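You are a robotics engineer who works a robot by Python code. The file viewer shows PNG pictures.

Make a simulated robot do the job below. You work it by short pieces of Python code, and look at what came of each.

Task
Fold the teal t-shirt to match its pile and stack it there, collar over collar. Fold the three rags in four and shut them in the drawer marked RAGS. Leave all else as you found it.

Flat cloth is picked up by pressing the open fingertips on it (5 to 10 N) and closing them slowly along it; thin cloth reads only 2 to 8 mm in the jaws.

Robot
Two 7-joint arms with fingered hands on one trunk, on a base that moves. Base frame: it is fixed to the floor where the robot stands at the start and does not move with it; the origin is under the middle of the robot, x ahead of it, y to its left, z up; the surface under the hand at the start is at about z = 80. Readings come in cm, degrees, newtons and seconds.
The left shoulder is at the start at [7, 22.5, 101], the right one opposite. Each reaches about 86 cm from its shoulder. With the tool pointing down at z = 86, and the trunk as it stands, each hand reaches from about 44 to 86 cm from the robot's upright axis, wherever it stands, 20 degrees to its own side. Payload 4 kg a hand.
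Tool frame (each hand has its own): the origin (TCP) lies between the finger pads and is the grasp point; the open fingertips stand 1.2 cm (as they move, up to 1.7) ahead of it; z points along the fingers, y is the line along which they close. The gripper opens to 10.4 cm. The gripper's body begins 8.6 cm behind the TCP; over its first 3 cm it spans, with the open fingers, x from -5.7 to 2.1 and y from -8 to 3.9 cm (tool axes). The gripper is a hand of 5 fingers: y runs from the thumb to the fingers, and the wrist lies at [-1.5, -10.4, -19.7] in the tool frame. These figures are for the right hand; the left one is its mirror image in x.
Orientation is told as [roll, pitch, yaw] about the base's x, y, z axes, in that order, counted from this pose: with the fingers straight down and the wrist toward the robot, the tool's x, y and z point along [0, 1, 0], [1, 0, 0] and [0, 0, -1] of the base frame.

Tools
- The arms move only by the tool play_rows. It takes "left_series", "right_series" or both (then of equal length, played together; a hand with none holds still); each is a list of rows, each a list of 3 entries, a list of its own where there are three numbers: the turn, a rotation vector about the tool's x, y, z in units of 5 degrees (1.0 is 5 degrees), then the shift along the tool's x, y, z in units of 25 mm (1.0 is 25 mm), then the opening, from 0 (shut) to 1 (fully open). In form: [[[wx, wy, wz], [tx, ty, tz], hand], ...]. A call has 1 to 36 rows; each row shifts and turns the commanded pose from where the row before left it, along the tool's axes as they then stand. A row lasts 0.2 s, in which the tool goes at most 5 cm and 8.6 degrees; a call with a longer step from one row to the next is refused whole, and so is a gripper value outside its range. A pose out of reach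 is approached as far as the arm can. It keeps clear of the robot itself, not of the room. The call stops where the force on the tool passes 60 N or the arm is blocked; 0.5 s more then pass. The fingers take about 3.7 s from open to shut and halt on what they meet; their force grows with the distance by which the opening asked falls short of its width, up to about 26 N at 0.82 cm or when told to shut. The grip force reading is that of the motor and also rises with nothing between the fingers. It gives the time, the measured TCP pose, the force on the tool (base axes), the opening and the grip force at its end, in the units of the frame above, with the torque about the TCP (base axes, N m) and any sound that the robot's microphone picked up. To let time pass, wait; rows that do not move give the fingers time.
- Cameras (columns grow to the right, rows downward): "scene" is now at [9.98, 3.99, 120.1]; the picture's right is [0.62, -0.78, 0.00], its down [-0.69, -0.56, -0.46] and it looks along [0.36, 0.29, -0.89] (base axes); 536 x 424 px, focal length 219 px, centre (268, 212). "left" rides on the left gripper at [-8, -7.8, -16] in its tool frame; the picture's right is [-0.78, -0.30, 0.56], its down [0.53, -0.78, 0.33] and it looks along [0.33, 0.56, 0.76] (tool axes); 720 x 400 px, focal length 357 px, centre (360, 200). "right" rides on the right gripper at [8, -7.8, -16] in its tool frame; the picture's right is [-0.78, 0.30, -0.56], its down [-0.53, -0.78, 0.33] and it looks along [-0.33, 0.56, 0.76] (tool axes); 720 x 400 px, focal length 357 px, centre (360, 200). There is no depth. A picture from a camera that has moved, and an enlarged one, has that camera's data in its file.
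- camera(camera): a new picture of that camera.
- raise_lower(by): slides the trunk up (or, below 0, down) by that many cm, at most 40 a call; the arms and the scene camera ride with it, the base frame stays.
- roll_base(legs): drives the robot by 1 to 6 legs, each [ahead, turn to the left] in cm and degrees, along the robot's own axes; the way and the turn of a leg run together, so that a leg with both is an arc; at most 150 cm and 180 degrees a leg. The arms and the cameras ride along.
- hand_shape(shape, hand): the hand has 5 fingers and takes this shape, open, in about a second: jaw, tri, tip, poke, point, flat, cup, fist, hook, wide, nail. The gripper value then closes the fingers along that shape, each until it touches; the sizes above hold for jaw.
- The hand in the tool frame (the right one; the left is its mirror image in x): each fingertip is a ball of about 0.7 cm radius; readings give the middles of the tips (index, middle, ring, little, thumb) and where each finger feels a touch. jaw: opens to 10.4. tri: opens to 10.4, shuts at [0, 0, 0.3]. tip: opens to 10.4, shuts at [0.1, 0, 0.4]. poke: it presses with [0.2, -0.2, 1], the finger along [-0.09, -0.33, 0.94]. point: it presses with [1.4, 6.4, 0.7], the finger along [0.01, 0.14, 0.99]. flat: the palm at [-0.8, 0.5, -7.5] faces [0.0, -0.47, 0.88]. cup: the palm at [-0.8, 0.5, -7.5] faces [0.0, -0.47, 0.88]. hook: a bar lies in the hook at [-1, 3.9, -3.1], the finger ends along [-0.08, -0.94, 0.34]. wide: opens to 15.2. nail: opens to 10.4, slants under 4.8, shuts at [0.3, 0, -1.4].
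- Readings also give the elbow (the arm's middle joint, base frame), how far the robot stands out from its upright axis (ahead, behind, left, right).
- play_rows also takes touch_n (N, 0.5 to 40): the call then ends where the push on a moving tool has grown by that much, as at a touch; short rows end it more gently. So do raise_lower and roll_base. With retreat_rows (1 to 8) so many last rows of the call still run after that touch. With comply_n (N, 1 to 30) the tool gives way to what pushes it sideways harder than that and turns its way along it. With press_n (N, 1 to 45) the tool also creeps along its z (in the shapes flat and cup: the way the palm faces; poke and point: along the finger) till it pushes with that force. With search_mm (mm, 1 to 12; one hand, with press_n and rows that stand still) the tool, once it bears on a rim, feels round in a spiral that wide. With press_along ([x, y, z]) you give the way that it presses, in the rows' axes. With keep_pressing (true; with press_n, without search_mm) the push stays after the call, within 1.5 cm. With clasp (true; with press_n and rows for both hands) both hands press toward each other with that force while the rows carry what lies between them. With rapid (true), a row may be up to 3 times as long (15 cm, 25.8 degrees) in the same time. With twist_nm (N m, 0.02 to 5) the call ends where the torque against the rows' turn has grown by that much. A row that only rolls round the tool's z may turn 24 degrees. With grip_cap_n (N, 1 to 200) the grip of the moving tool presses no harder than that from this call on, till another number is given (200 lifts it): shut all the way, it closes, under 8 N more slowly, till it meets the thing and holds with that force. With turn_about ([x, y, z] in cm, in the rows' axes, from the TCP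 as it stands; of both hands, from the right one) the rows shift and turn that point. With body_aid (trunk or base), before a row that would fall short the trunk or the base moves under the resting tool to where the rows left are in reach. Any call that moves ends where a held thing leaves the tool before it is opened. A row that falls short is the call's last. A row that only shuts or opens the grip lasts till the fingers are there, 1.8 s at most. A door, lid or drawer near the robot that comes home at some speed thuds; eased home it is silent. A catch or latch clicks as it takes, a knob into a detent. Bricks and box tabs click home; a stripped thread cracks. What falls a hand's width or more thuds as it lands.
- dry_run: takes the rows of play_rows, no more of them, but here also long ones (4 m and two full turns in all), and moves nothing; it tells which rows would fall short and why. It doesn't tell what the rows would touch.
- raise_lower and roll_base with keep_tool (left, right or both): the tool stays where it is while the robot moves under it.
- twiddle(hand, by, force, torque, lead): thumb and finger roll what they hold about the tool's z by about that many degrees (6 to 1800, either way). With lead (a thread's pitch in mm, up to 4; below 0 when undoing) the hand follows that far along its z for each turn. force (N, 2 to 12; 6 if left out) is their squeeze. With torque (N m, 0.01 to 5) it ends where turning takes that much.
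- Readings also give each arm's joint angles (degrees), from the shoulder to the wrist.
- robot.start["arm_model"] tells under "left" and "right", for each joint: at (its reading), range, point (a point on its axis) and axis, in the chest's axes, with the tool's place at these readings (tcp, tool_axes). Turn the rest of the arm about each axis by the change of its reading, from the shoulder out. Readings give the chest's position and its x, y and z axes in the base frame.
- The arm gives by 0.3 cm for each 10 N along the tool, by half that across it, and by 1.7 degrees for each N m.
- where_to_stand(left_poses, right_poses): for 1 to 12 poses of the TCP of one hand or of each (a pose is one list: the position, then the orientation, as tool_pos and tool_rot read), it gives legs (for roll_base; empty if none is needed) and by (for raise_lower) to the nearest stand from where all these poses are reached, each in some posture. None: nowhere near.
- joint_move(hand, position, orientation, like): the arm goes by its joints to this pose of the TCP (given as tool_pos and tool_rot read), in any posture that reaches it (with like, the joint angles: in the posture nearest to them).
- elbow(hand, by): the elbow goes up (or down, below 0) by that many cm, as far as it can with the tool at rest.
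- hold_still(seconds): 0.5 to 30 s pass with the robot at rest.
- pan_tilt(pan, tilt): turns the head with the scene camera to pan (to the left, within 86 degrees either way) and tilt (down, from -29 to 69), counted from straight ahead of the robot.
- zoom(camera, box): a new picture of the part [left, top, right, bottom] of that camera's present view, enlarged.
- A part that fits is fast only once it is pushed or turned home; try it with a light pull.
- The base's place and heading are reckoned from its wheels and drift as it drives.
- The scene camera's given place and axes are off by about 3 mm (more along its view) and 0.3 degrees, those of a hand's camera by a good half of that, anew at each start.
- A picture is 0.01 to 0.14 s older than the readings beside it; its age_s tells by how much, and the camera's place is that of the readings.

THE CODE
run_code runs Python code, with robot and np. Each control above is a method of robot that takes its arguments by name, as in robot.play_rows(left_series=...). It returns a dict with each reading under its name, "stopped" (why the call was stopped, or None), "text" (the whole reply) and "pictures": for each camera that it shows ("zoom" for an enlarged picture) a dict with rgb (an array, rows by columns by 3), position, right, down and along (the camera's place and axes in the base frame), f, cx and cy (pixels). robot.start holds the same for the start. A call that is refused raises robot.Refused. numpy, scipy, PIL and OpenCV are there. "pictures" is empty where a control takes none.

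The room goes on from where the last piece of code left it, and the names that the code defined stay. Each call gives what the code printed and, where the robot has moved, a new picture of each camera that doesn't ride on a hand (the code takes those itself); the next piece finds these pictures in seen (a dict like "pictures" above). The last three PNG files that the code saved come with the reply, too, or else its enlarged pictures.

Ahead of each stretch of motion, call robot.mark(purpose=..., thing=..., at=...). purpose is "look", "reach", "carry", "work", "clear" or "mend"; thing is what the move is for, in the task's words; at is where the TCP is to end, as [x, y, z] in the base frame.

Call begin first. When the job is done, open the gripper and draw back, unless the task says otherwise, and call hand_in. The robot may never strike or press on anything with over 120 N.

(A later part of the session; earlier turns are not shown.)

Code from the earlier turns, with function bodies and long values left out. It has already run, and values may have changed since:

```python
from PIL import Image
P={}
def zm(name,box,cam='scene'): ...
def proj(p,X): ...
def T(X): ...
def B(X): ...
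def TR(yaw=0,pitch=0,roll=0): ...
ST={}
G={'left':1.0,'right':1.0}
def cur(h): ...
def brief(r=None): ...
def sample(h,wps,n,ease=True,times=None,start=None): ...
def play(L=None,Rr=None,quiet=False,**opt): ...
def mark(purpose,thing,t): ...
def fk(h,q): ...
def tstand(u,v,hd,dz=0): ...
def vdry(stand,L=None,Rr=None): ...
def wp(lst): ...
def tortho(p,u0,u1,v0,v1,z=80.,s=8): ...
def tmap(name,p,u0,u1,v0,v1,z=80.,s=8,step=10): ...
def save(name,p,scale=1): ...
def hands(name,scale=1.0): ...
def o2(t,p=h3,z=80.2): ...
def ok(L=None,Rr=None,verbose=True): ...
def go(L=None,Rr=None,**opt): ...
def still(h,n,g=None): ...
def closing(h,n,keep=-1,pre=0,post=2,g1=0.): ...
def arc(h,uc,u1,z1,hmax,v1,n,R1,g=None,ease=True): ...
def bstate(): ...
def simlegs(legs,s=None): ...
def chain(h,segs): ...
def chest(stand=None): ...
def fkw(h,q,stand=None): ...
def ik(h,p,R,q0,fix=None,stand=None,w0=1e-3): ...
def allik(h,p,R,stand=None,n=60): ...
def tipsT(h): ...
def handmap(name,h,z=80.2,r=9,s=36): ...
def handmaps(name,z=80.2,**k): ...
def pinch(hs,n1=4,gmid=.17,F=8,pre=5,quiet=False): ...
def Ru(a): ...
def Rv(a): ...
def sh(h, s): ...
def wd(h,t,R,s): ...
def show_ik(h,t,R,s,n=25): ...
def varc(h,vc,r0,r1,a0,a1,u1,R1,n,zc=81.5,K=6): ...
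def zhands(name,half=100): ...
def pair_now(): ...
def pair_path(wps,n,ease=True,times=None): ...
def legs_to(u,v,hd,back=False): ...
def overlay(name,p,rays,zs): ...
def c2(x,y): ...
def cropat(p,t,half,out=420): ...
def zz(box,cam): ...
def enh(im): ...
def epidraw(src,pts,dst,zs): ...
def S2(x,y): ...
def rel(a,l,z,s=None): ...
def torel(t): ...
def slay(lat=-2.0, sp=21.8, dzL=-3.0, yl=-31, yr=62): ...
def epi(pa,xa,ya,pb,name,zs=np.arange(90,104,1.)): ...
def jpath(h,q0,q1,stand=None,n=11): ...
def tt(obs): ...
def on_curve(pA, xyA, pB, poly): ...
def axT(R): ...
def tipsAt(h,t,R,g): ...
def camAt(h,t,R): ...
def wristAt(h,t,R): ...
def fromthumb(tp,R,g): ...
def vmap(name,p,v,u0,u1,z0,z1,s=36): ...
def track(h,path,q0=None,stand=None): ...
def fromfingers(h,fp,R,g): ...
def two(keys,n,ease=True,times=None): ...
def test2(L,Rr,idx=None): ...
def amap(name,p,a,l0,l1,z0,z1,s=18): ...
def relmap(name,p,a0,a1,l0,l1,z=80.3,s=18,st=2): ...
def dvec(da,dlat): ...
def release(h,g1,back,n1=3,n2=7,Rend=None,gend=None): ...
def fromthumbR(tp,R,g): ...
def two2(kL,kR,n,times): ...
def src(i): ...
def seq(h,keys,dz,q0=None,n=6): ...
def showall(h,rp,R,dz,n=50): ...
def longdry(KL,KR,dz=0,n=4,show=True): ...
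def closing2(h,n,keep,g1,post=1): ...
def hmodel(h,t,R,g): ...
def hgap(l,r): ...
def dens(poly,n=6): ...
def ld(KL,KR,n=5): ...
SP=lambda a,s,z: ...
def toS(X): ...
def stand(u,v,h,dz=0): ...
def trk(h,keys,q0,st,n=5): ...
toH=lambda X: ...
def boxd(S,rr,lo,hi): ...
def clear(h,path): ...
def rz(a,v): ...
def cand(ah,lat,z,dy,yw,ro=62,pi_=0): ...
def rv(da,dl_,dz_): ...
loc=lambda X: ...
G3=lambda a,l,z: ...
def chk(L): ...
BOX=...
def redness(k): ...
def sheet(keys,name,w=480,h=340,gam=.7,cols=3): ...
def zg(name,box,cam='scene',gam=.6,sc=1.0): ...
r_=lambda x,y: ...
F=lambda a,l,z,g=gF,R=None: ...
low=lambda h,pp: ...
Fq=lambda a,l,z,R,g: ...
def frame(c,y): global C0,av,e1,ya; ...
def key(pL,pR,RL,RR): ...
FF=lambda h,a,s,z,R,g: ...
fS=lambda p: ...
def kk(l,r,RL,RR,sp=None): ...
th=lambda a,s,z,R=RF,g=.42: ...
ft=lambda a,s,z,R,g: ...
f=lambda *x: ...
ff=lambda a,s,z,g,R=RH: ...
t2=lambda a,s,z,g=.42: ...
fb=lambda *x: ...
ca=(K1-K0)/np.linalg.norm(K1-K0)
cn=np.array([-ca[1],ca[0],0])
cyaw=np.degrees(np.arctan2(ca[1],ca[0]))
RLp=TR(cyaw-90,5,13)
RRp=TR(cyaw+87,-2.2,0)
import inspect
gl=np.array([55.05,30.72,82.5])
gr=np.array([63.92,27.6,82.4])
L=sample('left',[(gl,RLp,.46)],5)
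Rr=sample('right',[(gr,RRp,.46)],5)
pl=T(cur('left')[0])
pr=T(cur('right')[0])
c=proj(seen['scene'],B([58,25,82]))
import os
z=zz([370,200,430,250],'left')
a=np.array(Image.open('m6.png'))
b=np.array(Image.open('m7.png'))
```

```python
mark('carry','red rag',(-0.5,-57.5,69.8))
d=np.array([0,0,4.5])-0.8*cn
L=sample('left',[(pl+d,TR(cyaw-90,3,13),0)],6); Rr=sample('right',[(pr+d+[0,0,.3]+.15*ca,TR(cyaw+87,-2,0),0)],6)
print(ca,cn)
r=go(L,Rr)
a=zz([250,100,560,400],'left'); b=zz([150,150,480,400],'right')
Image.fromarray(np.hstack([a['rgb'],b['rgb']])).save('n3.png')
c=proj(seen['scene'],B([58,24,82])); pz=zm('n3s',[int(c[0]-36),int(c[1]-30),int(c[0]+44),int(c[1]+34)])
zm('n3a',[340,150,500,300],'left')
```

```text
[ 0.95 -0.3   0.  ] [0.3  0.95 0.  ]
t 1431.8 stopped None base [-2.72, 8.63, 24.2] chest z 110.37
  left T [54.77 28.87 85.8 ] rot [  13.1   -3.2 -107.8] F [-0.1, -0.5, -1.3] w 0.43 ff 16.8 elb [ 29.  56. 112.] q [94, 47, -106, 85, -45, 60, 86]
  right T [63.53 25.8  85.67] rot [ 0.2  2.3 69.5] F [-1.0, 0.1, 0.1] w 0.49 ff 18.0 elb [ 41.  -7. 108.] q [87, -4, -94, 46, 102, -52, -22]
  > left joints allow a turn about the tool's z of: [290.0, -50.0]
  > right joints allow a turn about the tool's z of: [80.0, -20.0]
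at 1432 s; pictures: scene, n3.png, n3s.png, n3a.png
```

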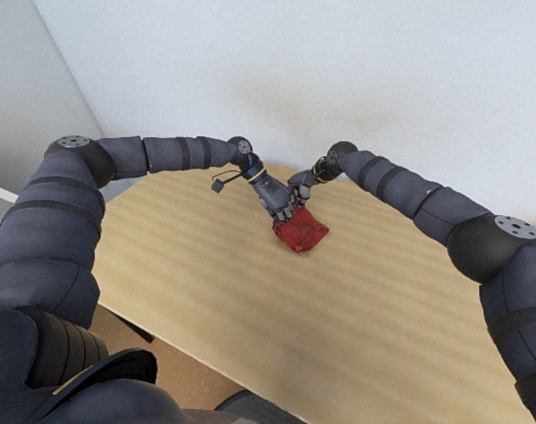

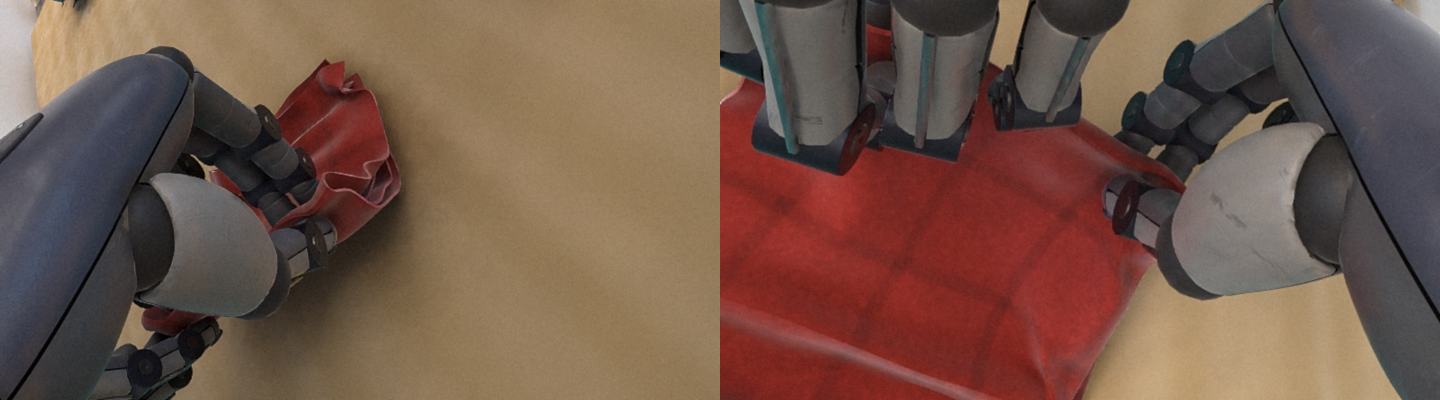

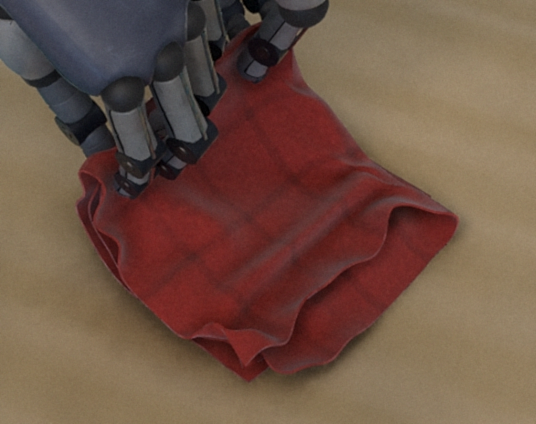

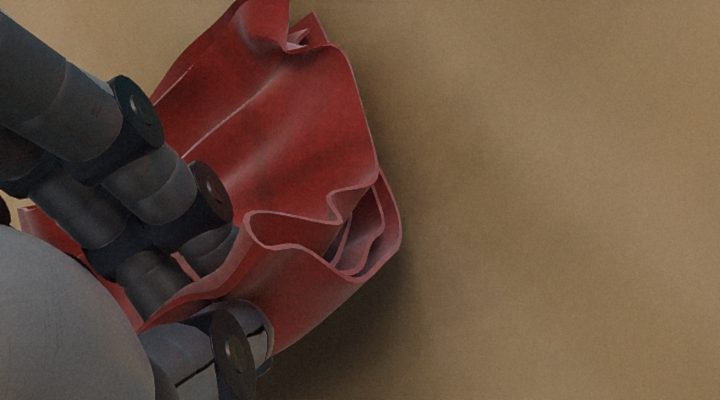

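```python
print(np.round(ST['left_fingertips'],2),np.round(ST['right_fingertips'],2))
z=zz([355,215,445,290],'left'); Image.fromarray(z['rgb']).resize((z['rgb'].shape[1]*2,z['rgb'].shape[0]*2),Image.LANCZOS).save('n3z.png')
p=seen['scene']; c=proj(p,B([54,28,85])); z2=zz([int(c[0]-16),int(c[1]-10),int(c[0]+20),int(c[1]+22)],'scene')
Image.fromarray((255*(z2['rgb']/255.)**.7).astype(np.uint8)).resize((z2['rgb'].shape[1]*2,z2['rgb'].shape[0]*2),Image.LANCZOS).save('n3y.png')
```

```text
[[-0.48  1.08  0.44]
 [ 1.11  0.9   0.32]
 [ 2.68  0.38  0.18]
 [ 4.34  0.63 -1.22]
 [-0.02 -0.53  0.08]] [[ 0.68  0.94  0.44]
 [-1.11  1.05  0.31]
 [-2.74  0.52  0.14]
 [-4.26  0.57 -1.18]
 [ 0.25 -0.38  0.14]]
at 1432 s; pictures: n3z.png, n3y.png
```

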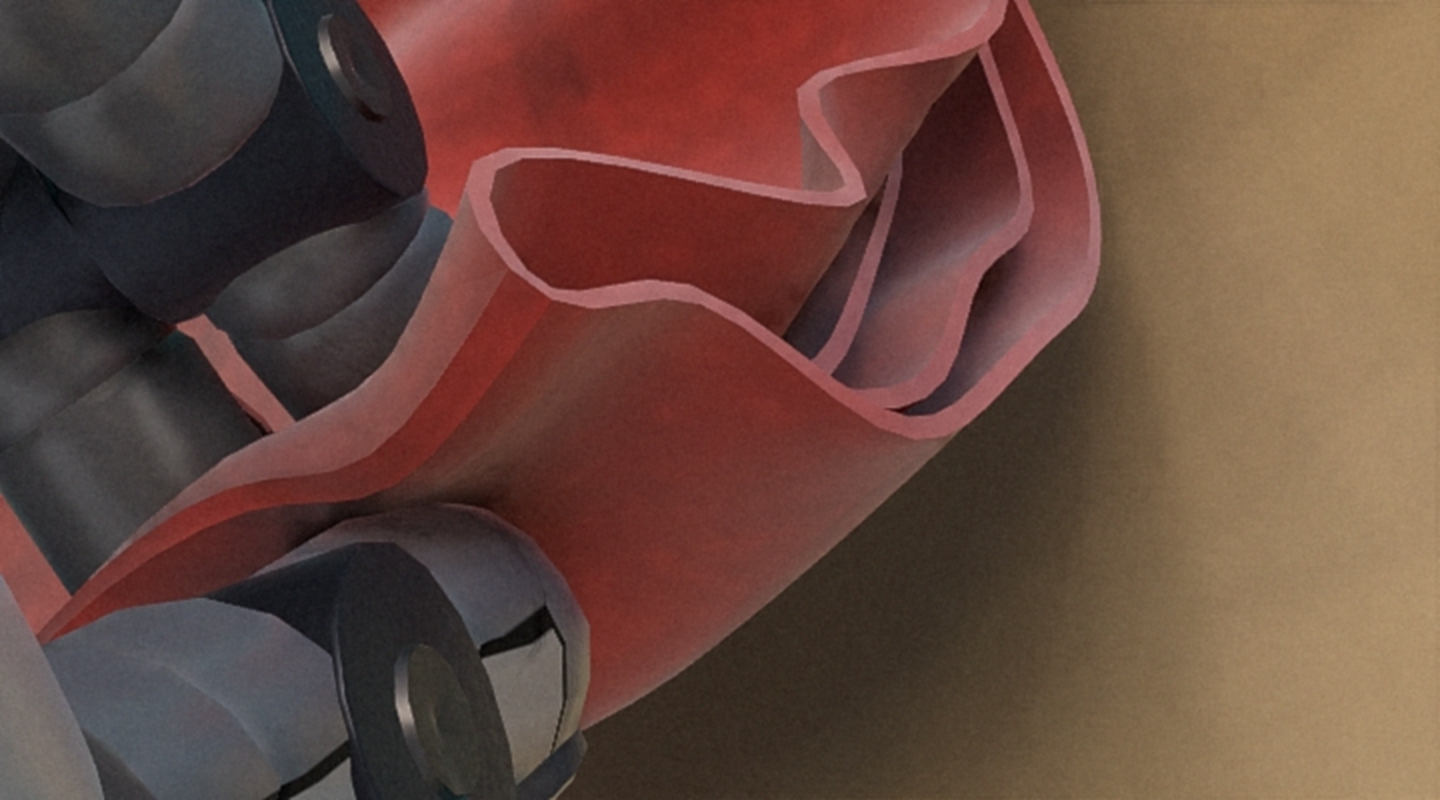

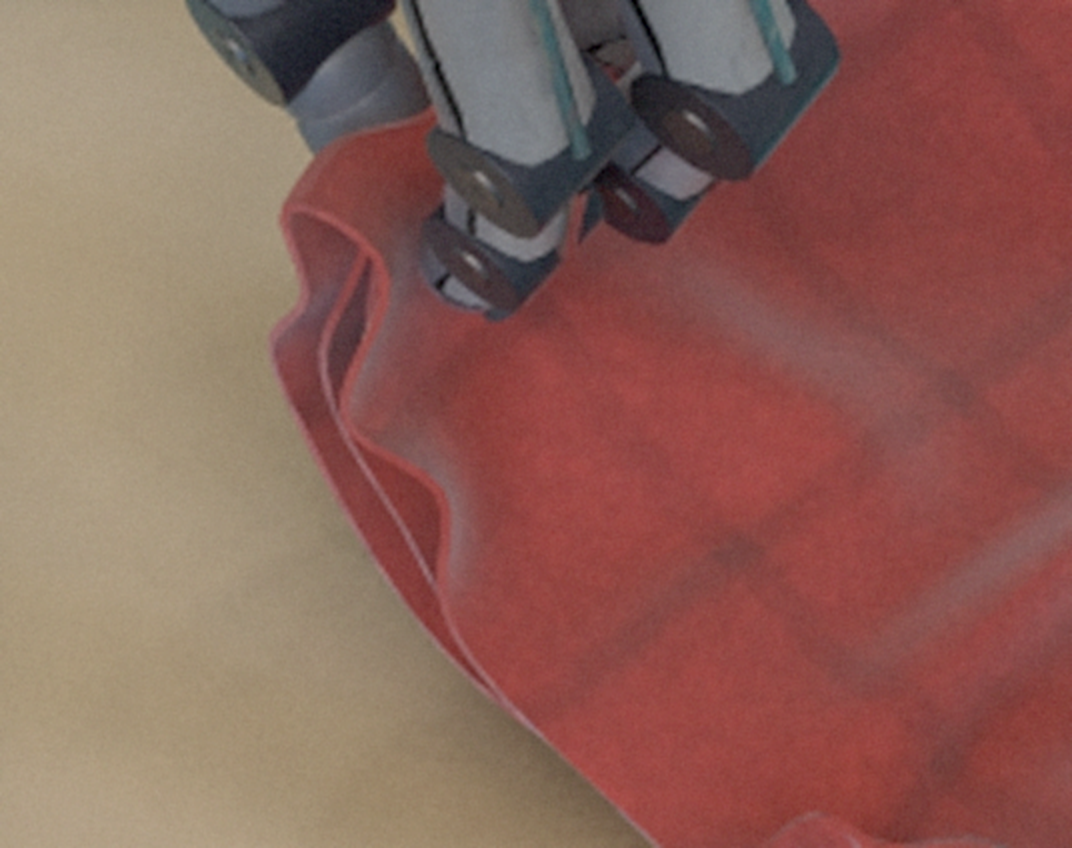

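```python
pl0=T(cur('left')[0]); pr0=T(cur('right')[0])
ds=[-4*cn+[0,0,5]]
L=sample('left',[(pl0+d,TR(cyaw-90,1,13),0) for d in ds],6)
Rr=sample('right',[(pr0+d,TR(cyaw+87,0,0),0) for d in ds],6)
r=go(L,Rr)
p=seen['scene']; c=proj(p,B([56,22,87])); pz=zg('n4s',[int(c[0]-36),int(c[1]-30),int(c[0]+40),int(c[1]+34)],'scene',.75,1.6)
zg('n4a',[330,170,490,320],'left',.8,1.6)
```

```text
t 1433.4 stopped None base [-2.72, 8.63, 24.2] chest z 110.5
  left T [53.58 25.06 90.72] rot [  13.    -1.  -107.4] F [0.0, -0.4, -1.5] w 0.43 ff 16.8 elb [ 30.  55. 115.] q [101, 45, -106, 91, -48, 58, 97]
  right T [62.26 22.01 90.66] rot [-0.2  0.3 69.2] F [-0.3, 0.3, 0.5] w 0.49 ff 18.2 elb [ 42. -13. 112.] q [92, 7, -94, 62, 102, -52, -14]
  > left joints allow a turn about the tool's z of: [290.0, -40.0]
  > right joints allow a turn about the tool's z of: [90.0, -40.0]
at 1434 s; pictures: scene, n4s.png, n4a.png
```

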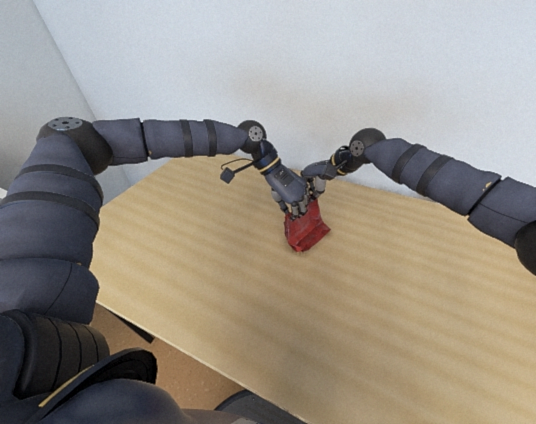

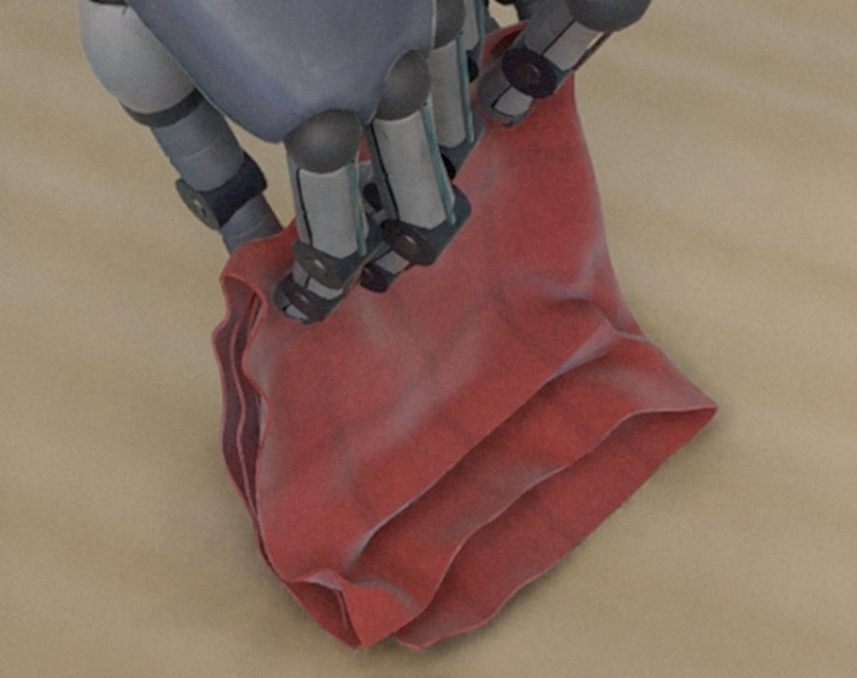

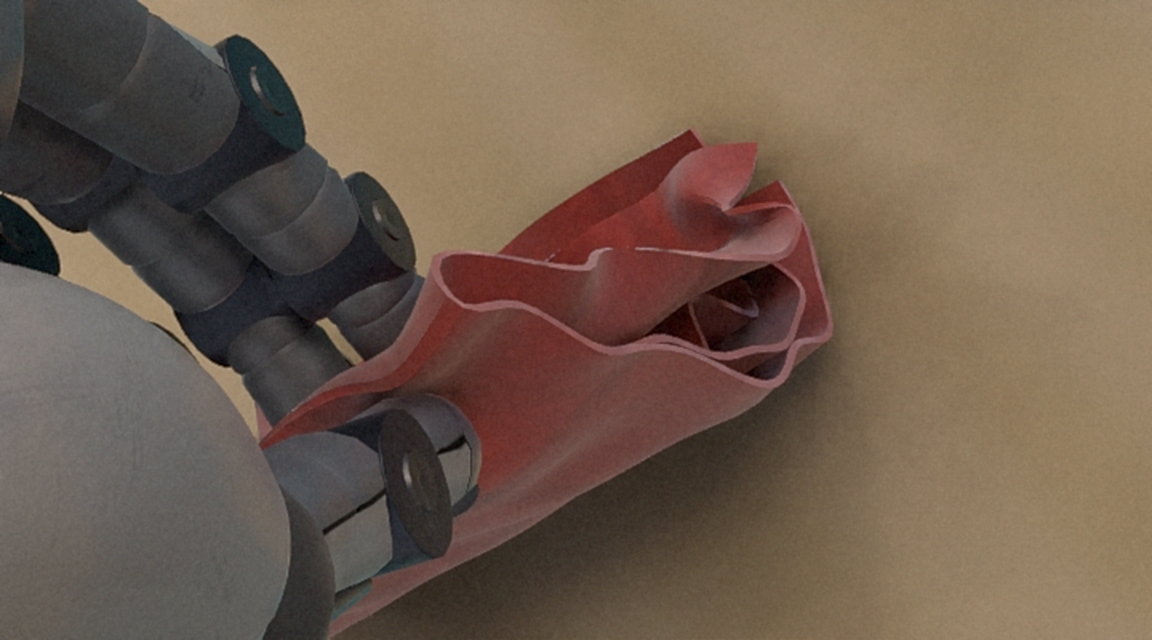

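```python
ds=[-8*cn-1.5*ca+[0,0,10.5],-9.5*cn-4*ca+[0,0,14.8]]
L=sample('left',[(pl0+d,R,0) for d,R in zip(ds,[TR(cyaw-89,-2,13),TR(cyaw-88,-4,13)])],9)
Rr=sample('right',[(pr0+d,R,0) for d,R in zip(ds,[TR(cyaw+88,3,0),TR(cyaw+88,5,0)])],9)
print(test2(L,Rr))
r=go(L,Rr)
p=seen['scene']; c=proj(p,B([52,20,93])); pz=zg('n5s',[int(c[0]-44),int(c[1]-40),int(c[0]+44),int(c[1]+44)],'scene',.75,1.6)
zg('n5a',[330,170,540,370],'left',.8,1.5)
zg('n5b',[60,150,420,400],'right',.8,1.3)
```

```text
left [[105, 44, -107, 95, -49, 57, 104], [110, 43, -107, 99, -50, 58, 110], [114, 44, -106, 102, -50, 59, 115], [117, 44, -106, 104, -50, 59, 118]] elb z [116, 118, 120, 121] maxerr 0.0
right [[94, 13, -93, 70, 102, -52, -12], [97, 17, -92, 76, 103, -52, -10], [99, 20, -91, 82, 103, -53, -7], [101, 21, -90, 85, 103, -53, -5]] elb z [112, 114, 115, 116] maxerr 0.0
True
t 1435.7 stopped None base [-2.72, 8.63, 24.2] chest z 110.55
  left T [ 48.1   20.9  100.61] rot [  13.     4.1 -105.5] F [-0.1, -0.1, -1.7] w 0.42 ff 17.1 elb [ 28.  54. 122.] q [117, 44, -107, 104, -49, 59, 118]
  right T [ 56.84  17.88 100.42] rot [ 0.1 -5.1 70.3] F [-1.4, 0.2, 0.7] w 0.49 ff 18.1 elb [ 40. -22. 116.] q [101, 22, -90, 85, 103, -52, -4]
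  > left joints allow a turn about the tool's z of: [310.0, -40.0]
  > right joints allow a turn about the tool's z of: [100.0, -80.0]
at 1437 s; pictures: scene, n5s.png, n5a.png, n5b.png
```

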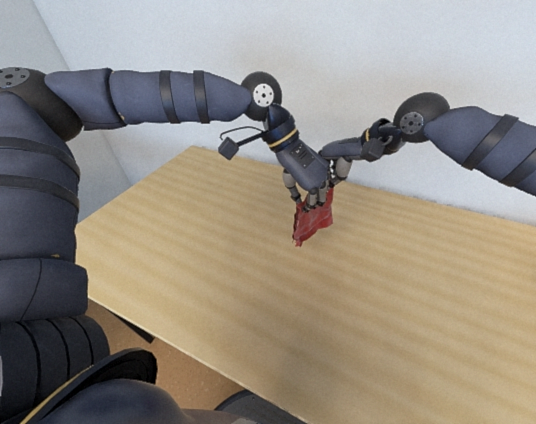

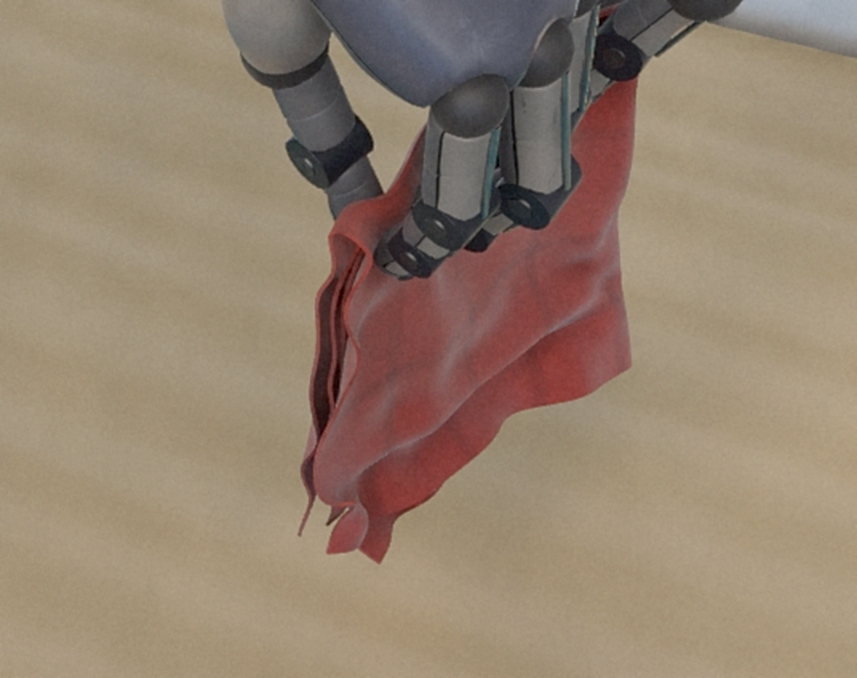

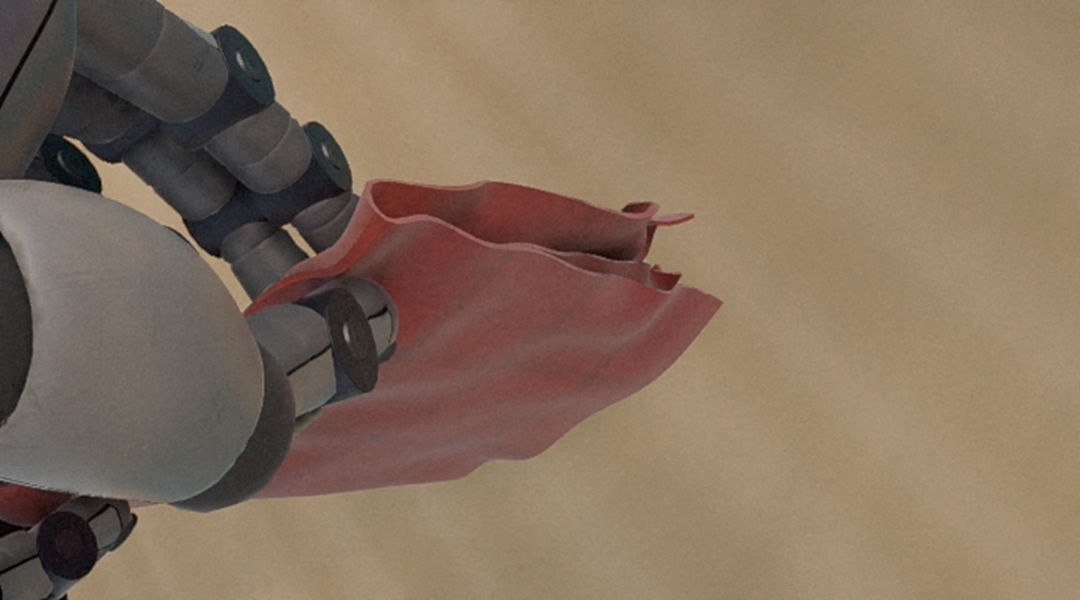

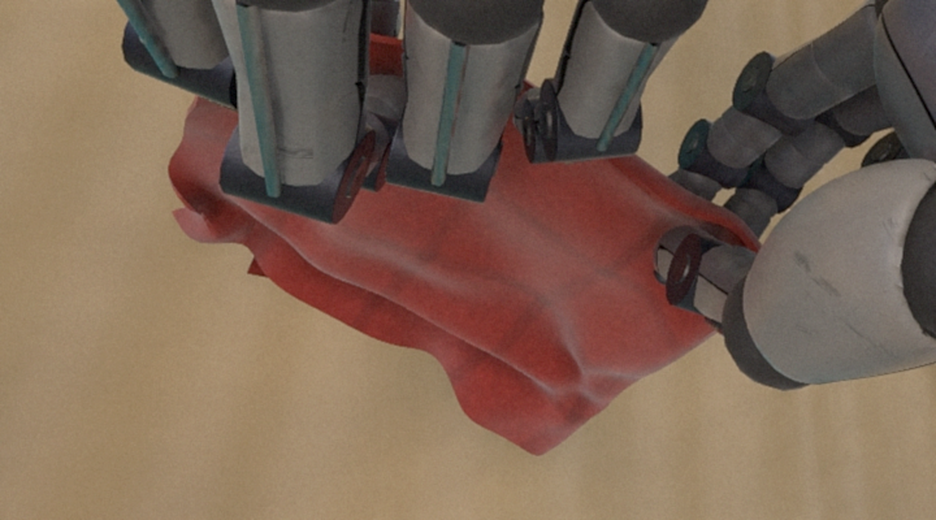

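```python
s1=zm('tmp1',[int(c[0]-44),int(c[1]-40),int(c[0]+44),int(c[1]+44)]); l1=zm('tmp2',[330,170,540,370],'left'); r1=zm('tmp3',[60,150,420,400],'right')
for nm,obs in [('L4 corner',[(s1,300/1.6,535/1.6),(l1,722/1.5,302/1.5)]),('L1 corner',[(s1,328/1.6,552/1.6),(l1,694/1.5,216/1.5),(r1,173/1.3,212/1.3)]),('far',[(s1,631/1.6,368/1.6),(r1,538/1.3,455/1.3)]),('L?',[(s1,380/1.6,563/1.6),(r1,248/1.3,272/1.3)]),('crease',[(s1,335/1.6,233/1.6),(l1,372/1.5,183/1.5)])]:
    X=tt(obs); print(nm,X[0].round(1),np.round(X[1],0).tolist())
print(T(cur('left')[0]),T(cur('right')[0]),bstate())
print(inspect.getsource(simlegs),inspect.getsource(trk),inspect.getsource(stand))
print([k for k in ST if 'stand' in k],ST.get('stands out'))
for legs in ([[-11.,-32.],[0.,-46.],[10.,0.]],[[-11.,-34.],[0.,-44.],[10.,0.]],[[-10.5,-40.],[0.,-38.],[10.,0.]]):
    print(legs,simlegs(legs))
import os
for n in ('tmp1','tmp2','tmp3'): os.remove(n+'.png')
```

```text
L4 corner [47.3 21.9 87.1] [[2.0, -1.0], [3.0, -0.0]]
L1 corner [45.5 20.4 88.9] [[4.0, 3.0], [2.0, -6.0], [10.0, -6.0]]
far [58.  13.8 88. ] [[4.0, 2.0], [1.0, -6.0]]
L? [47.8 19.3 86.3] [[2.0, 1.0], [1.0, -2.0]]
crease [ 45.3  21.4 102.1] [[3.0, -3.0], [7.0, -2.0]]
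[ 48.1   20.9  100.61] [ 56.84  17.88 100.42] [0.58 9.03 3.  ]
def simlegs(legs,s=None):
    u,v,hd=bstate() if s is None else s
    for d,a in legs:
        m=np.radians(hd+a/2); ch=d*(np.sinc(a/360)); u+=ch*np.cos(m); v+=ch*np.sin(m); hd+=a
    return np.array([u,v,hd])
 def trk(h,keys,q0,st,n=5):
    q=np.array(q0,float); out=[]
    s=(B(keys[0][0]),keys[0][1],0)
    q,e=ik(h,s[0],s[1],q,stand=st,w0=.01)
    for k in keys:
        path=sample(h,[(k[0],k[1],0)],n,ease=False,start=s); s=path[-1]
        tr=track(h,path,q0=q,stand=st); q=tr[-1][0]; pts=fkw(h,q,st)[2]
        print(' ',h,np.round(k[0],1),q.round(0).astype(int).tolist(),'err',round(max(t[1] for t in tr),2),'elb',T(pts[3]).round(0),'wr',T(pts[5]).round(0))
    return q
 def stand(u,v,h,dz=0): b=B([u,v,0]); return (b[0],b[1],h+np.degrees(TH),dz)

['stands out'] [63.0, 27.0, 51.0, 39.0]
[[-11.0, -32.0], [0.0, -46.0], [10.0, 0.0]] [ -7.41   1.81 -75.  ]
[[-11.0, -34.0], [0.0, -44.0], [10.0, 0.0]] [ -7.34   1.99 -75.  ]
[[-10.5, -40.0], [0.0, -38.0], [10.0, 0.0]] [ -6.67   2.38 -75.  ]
at 1438 s; pictures: 3084_zoom.png, 3085_zoom.png, 3086_zoom.png
```

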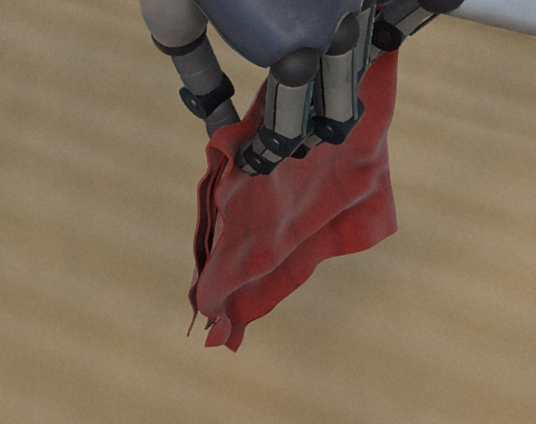

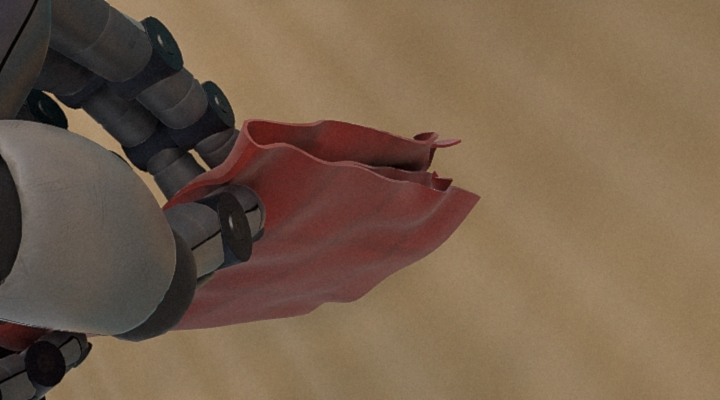

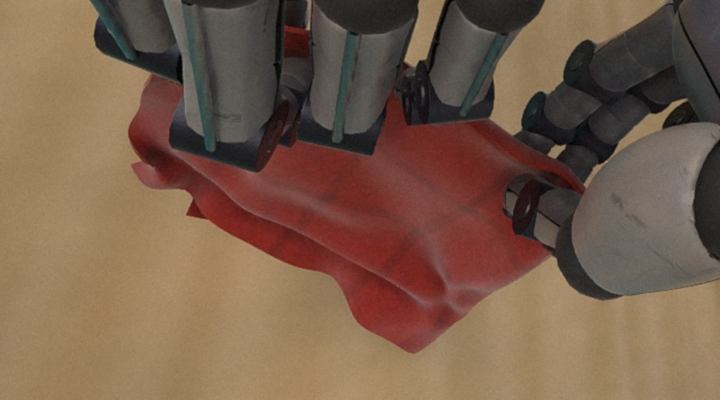

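```python
legs=[[-11.,-33.],[0.,-44.],[9.5,0.]]; S=simlegs(legs); print(S)
st=stand(S[0],S[1],S[2]-1.5,0)
ql=trk('left',[((12,-44,100),TR(-182,-4,13)),((-10,-48.5,92),TR(-180,4,13)),((-12,-48.5,82),TR(-180,12,13)),((-7,-48.5,76),TR(-180,5,13)),((-0.5,-48.5,70),TR(-180,-7,13)),((0,-46,85),TR(-170,-5,13))],ST['left_joint angles'],st)
qr=trk('right',[((10,-52,100),TR(-6,5,0)),((-10,-57.6,92),TR(-2,-4,0)),((-12,-57.6,82),TR(-2,-13,0)),((-7,-57.6,76),TR(-2,-12,0)),((-0.5,-57.6,70),TR(-2,-9,0)),((-2,-56,85),TR(-2,0,0)),((-20,-48,86),TR(-5,25,0)),((-22,-45,69),TR(0,42,0)),((-5,-45,69),TR(0,42,0)),((15,-45,69),TR(0,42,0))],ST['right_joint angles'],st)
```

```text
[ -7.35   2.43 -74.  ]
  left [ 12 -44 100] [116, 39, -107, 101, -50, 57, 120] err 0.0 elb [ 41. -17. 122.] wr [ 21. -41. 120.]
  left [-10.  -48.5  92. ] [106, 8, -110, 88, -55, 33, 135] err 0.0 elb [ 27. -29. 119.] wr [  2. -46. 111.]
  left [-12.  -48.5  82. ] [90, 8, -110, 84, -58, 23, 126] err 0.0 elb [ 27. -30. 110.] wr [  2. -46.  99.]
  left [ -7.  -48.5  76. ] [88, 10, -116, 83, -61, 24, 123] err 0.0 elb [ 28. -30. 108.] wr [  5. -46.  95.]
  left [ -0.5 -48.5  70. ] [88, 8, -125, 80, -66, 24, 126] err 0.0 elb [ 27. -30. 109.] wr [  7. -46.  91.]
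  left [  0 -46  85] [114, 12, -129, 101, -65, 21, 151] err 0.01 elb [ 29. -27. 123.] wr [  8. -42. 105.]
  right [ 10 -52 100] [99, 25, -89, 85, 105, -54, -11] err 0.0 elb [-32. -42. 115.] wr [ -2. -52. 119.]
  right [-10.  -57.6  92. ] [92, 46, -90, 86, 111, -65, -38] err 0.0 elb [-43. -39. 111.] wr [-19. -59. 112.]
  right [-12.  -57.6  82. ] [86, 44, -96, 84, 103, -61, -38] err 0.0 elb [-42. -40. 109.] wr [-18. -59. 104.]
  right [ -7.  -57.6  76. ] [80, 35, -98, 77, 100, -54, -37] err 0.0 elb [-37. -41. 106.] wr [-13. -59.  97.]
  right [ -0.5 -57.6  70. ] [73, 24, -97, 65, 100, -48, -40] err 0.0 elb [-31. -42. 101.] wr [ -8. -59.  91.]
  right [ -2 -56  85] [84, 38, -91, 85, 105, -52, -33] err 0.0 elb [-39. -41. 108.] wr [-12. -57. 105.]
  right [-20 -48  86] [62, 80, -79, 108, 144, -41, -79] err 0.01 elb [-57. -25. 107.] wr [-38. -48.  99.]
  right [-22 -45  69] [20, 62, -56, 78, 164, -60, -124] err 0.02 elb [-53. -24.  95.] wr [-43. -47.  77.]
  right [ -5 -45  69] [29, 47, -64, 85, 155, -39, -115] err 0.0 elb [-47. -28.  90.] wr [-26. -47.  77.]
  right [ 15 -45  69] [41, 21, -74, 72, 149, -25, -107] err 0.0 elb [-32. -33.  87.] wr [ -6. -47.  77.]
at 1438 s; pictures: none, as the robot has not moved
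```

```python
mark('carry','red rag',(-0.5,-57.6,69.8))
r=robot.roll_base(legs=legs); brief(r); print(bstate()); hd=float(bstate()[2])
p=robot.camera(camera='scene')['pictures']['scene']; P['f1']=p
Image.fromarray(p['rgb']).resize((1072,848),Image.LANCZOS).save('f1.png')
hands('f1h')
```

```text
t 1443.1 stopped None base [-7.85, -0.22, -54.0] chest z 110.55
  left T [ 13.53 -41.68 100.7 ] rot [ 13.    4.1 176. ] F [-0.1, 0.2, -2.1] w 0.4 ff 17.6 elb [ 42. -16. 122.] q [117, 44, -107, 104, -49, 59, 118]
  right T [ 12.39 -50.84 100.49] rot [ 0.1 -5.2 -8.2] F [-0.3, -0.2, 1.2] w 0.48 ff 17.9 elb [-30. -43. 116.] q [100, 22, -90, 85, 103, -53, -4]
[ -7.4    2.63 -75.2 ]
at 1444 s; pictures: scene, f1.png, f1h.png
```

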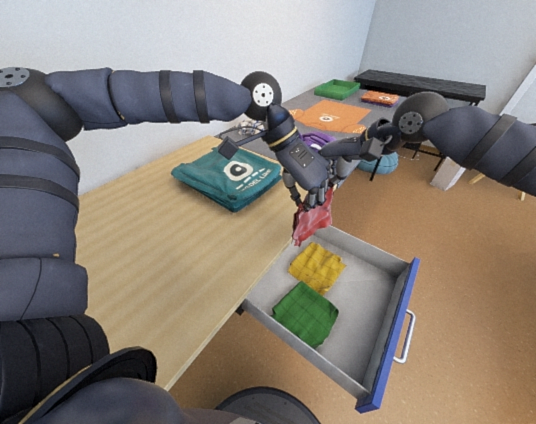

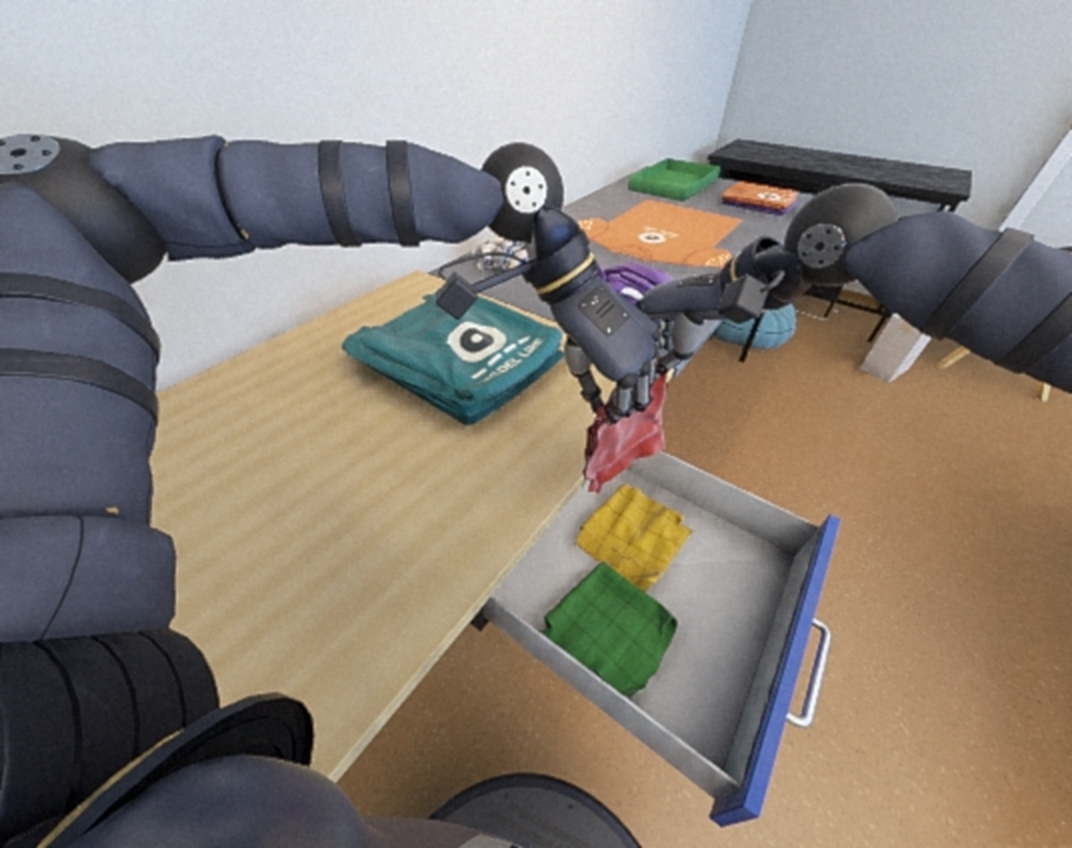

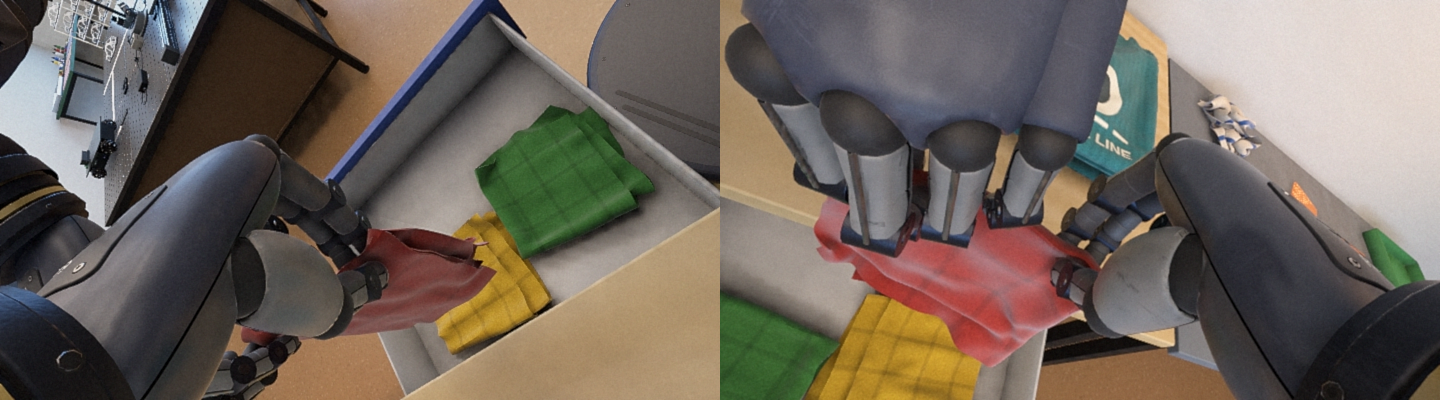

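```python
pz=zm('f1s',[235,205,435,420])
a=tmap('tmp',pz,-24,30,-72,-20,67.2,14,2); b=tmap('tmp',pz,-24,30,-72,-20,76,14,2)
Image.fromarray(np.hstack([a,b])).save('f1m.png')
zl=zm('f1l',[320,0,720,400],'left')
```

```text
at 1445 s; pictures: tmp.png, f1m.png, f1l.png
```

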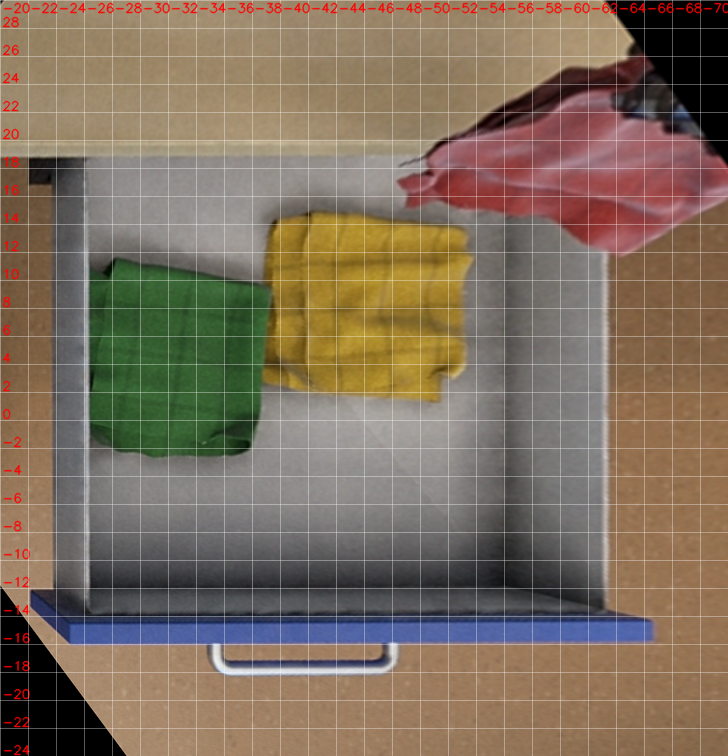

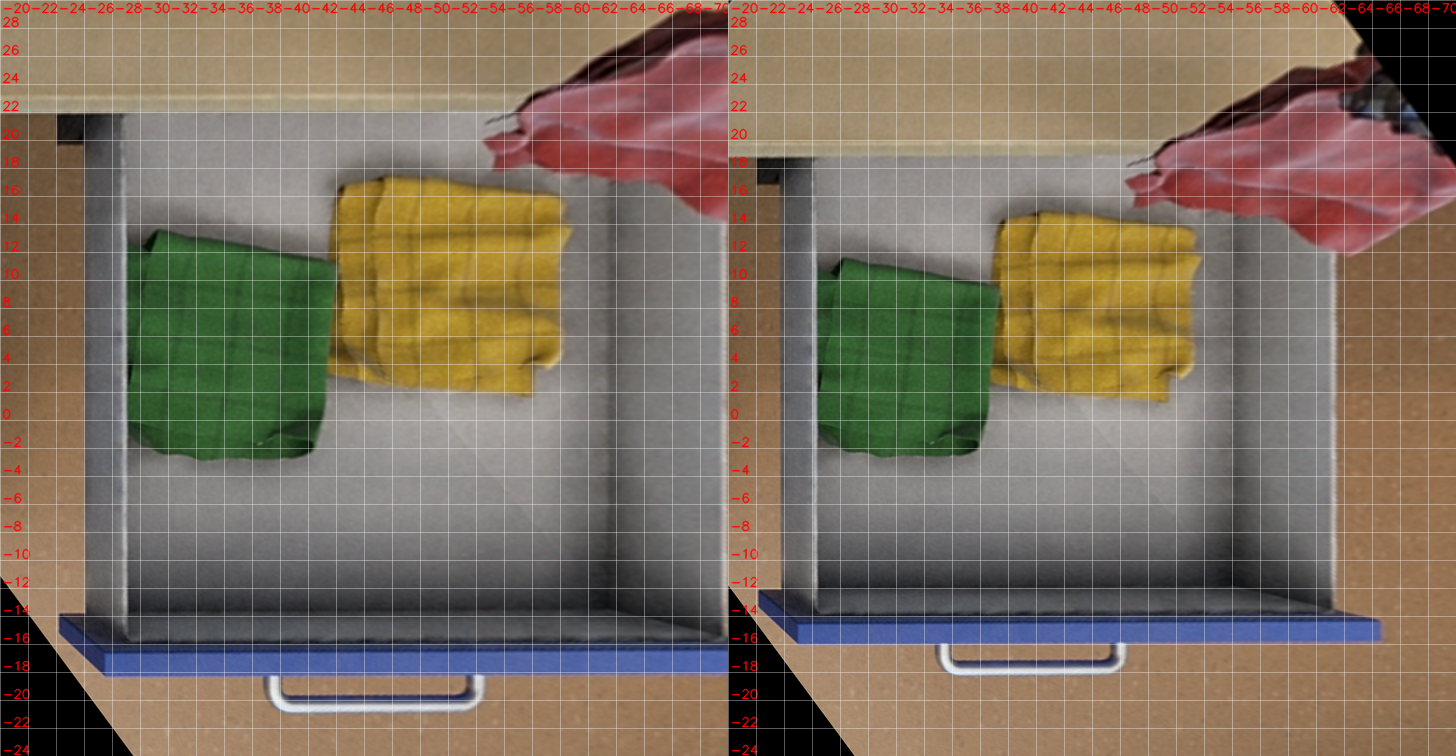

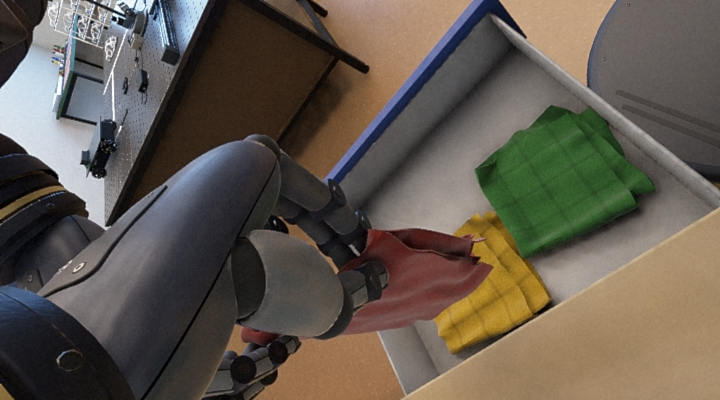

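```python
pl=T(cur('left')[0]); pr=T(cur('right')[0]); sp=float(np.linalg.norm(pl-pr)); print(sp)
BOX.update({'rwall':((-14,-64.1,66),(30,-63.3,76.2)),'front':((-16,-66.5,65),(-13.7,-24,77.3))})
vc=-52.0; dv=(0,1,0)
keys=[((2.5,vc+1.5,96),dv,sp,TR(-181,0,13),TR(-4,0,0)),
      ((-5.5,vc,89.8),dv,sp,TR(-180,6,13),TR(-2,-7,0)),
      ((-9.8,vc,85.3),dv,sp,TR(-180,11,13),TR(-2,-11,0)),
      ((-10.8,vc,82.9),dv,sp,TR(-180,12,13),TR(-2,-13,0))]
k2=[((-9.2,vc,80.3),dv,sp,TR(-180,11,13),TR(-2,-14,0)),
    ((-6.6,vc,77.3),dv,sp,TR(-180,5,13),TR(-2,-14,0)),
    ((-3.6,vc,73.7),dv,sp,TR(-180,-4,13),TR(-2,-12,0)),
    ((-0.7,vc,70.1),dv,sp,TR(-180,-12,14),TR(-2,-8,0))]
L,Rr=two(keys+k2,36)
print(test2(L,Rr),clear('left',L),clear('right',Rr),[hgap((T(a[0]),a[1],0),(T(b[0]),b[1],0))[0] for a,b in zip(L,Rr)][::3])
print([clear('right',[b])['front'] for b in Rr][18:]);print([clear('right',[b])['rwall'] for b in Rr][18:])
```

```text
9.230877531415956
left [[112, 29, -108, 99, -52, 46, 126], [100, 14, -111, 93, -57, 28, 130], [92, 10, -121, 86, -63, 22, 128], [94, 3, -133, 84, -70, 20, 137]] elb z [121, 115, 110, 111] maxerr 0.0
right [[96, 30, -89, 84, 107, -58, -20], [91, 41, -94, 86, 106, -62, -33], [81, 33, -99, 78, 99, -54, -33], [73, 26, -98, 68, 100, -46, -38]] elb z [113, 110, 105, 101] maxerr 0.0
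True {'table': 12.1, 'lwall': 9.8, 'rwall': 11.3, 'front': 3.8, 'floor': 1.7} {'table': 14.3, 'lwall': 21.5, 'rwall': 0.9, 'front': 4.0, 'floor': 1.9} [np.float64(2.9), np.float64(2.9), np.float64(2.9), np.float64(2.9), np.float64(3.0), np.float64(3.0), np.float64(3.0), np.float64(3.0), np.float64(3.0), np.float64(2.3), np.float64(1.7), np.float64(1.3)]
[10.9, 9.3, 7.8, 6.1, 4.6, 4.0, 4.0, 4.6, 5.3, 5.8, 6.1, 6.7, 7.0, 7.2, 7.5, 7.6, 7.6, 7.6]
[11.5, 10.3, 9.1, 7.7, 6.4, 5.2, 4.3, 3.3, 2.4, 1.8, 1.5, 1.1, 1.0, 1.0, 0.9, 0.9, 0.9, 0.9]
at 1445 s; pictures: scene
```

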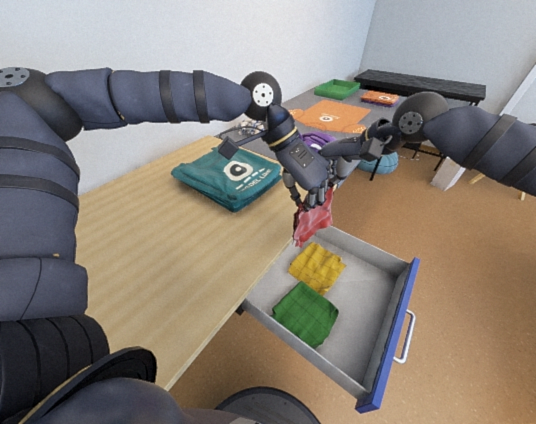

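```python
vc=-51.7
keys=[((2.5,vc+1.5,96),dv,sp,TR(-181,0,13),TR(-4,0,0)),
      ((-5.5,vc,89.8),dv,sp,TR(-180,6,13),TR(-2,-7,0)),
      ((-9.6,vc,85.3),dv,sp,TR(-180,11,13),TR(-2,-11,0)),
      ((-10.5,vc,82.9),dv,sp,TR(-180,12,13),TR(-2,-13,0))]
L,Rr=two(keys,20,times=[2.0,3.7,5.1,6.0])
r=go(L,Rr)
p=seen['scene']; pz=zg('f2s',[320,225,430,345],'scene',.8,1.8); P['f2s']=pz
hands('f2')
```

```text
t 1449.0 stopped None base [-7.85, -0.22, -54.0] chest z 110.46
  left T [-10.51 -47.2   82.76] rot [ 13.  -11.8 179.9] F [-0.6, 0.6, 0.6] w 0.4 ff 17.1 elb [ 29. -29. 111.] q [92, 11, -112, 90, -59, 22, 128]
  right T [-10.55 -56.38  82.8 ] rot [ 0.2 12.7 -2. ] F [0.1, 0.8, 0.7] w 0.47 ff 18.4 elb [-41. -40. 109.] q [88, 43, -97, 87, 102, -61, -34]
  > left joints allow a turn about the tool's z of: [100.0, -60.0]
  > right joints allow a turn about the tool's z of: [90.0, -130.0]
at 1450 s; pictures: scene, f2s.png, f2.png
```

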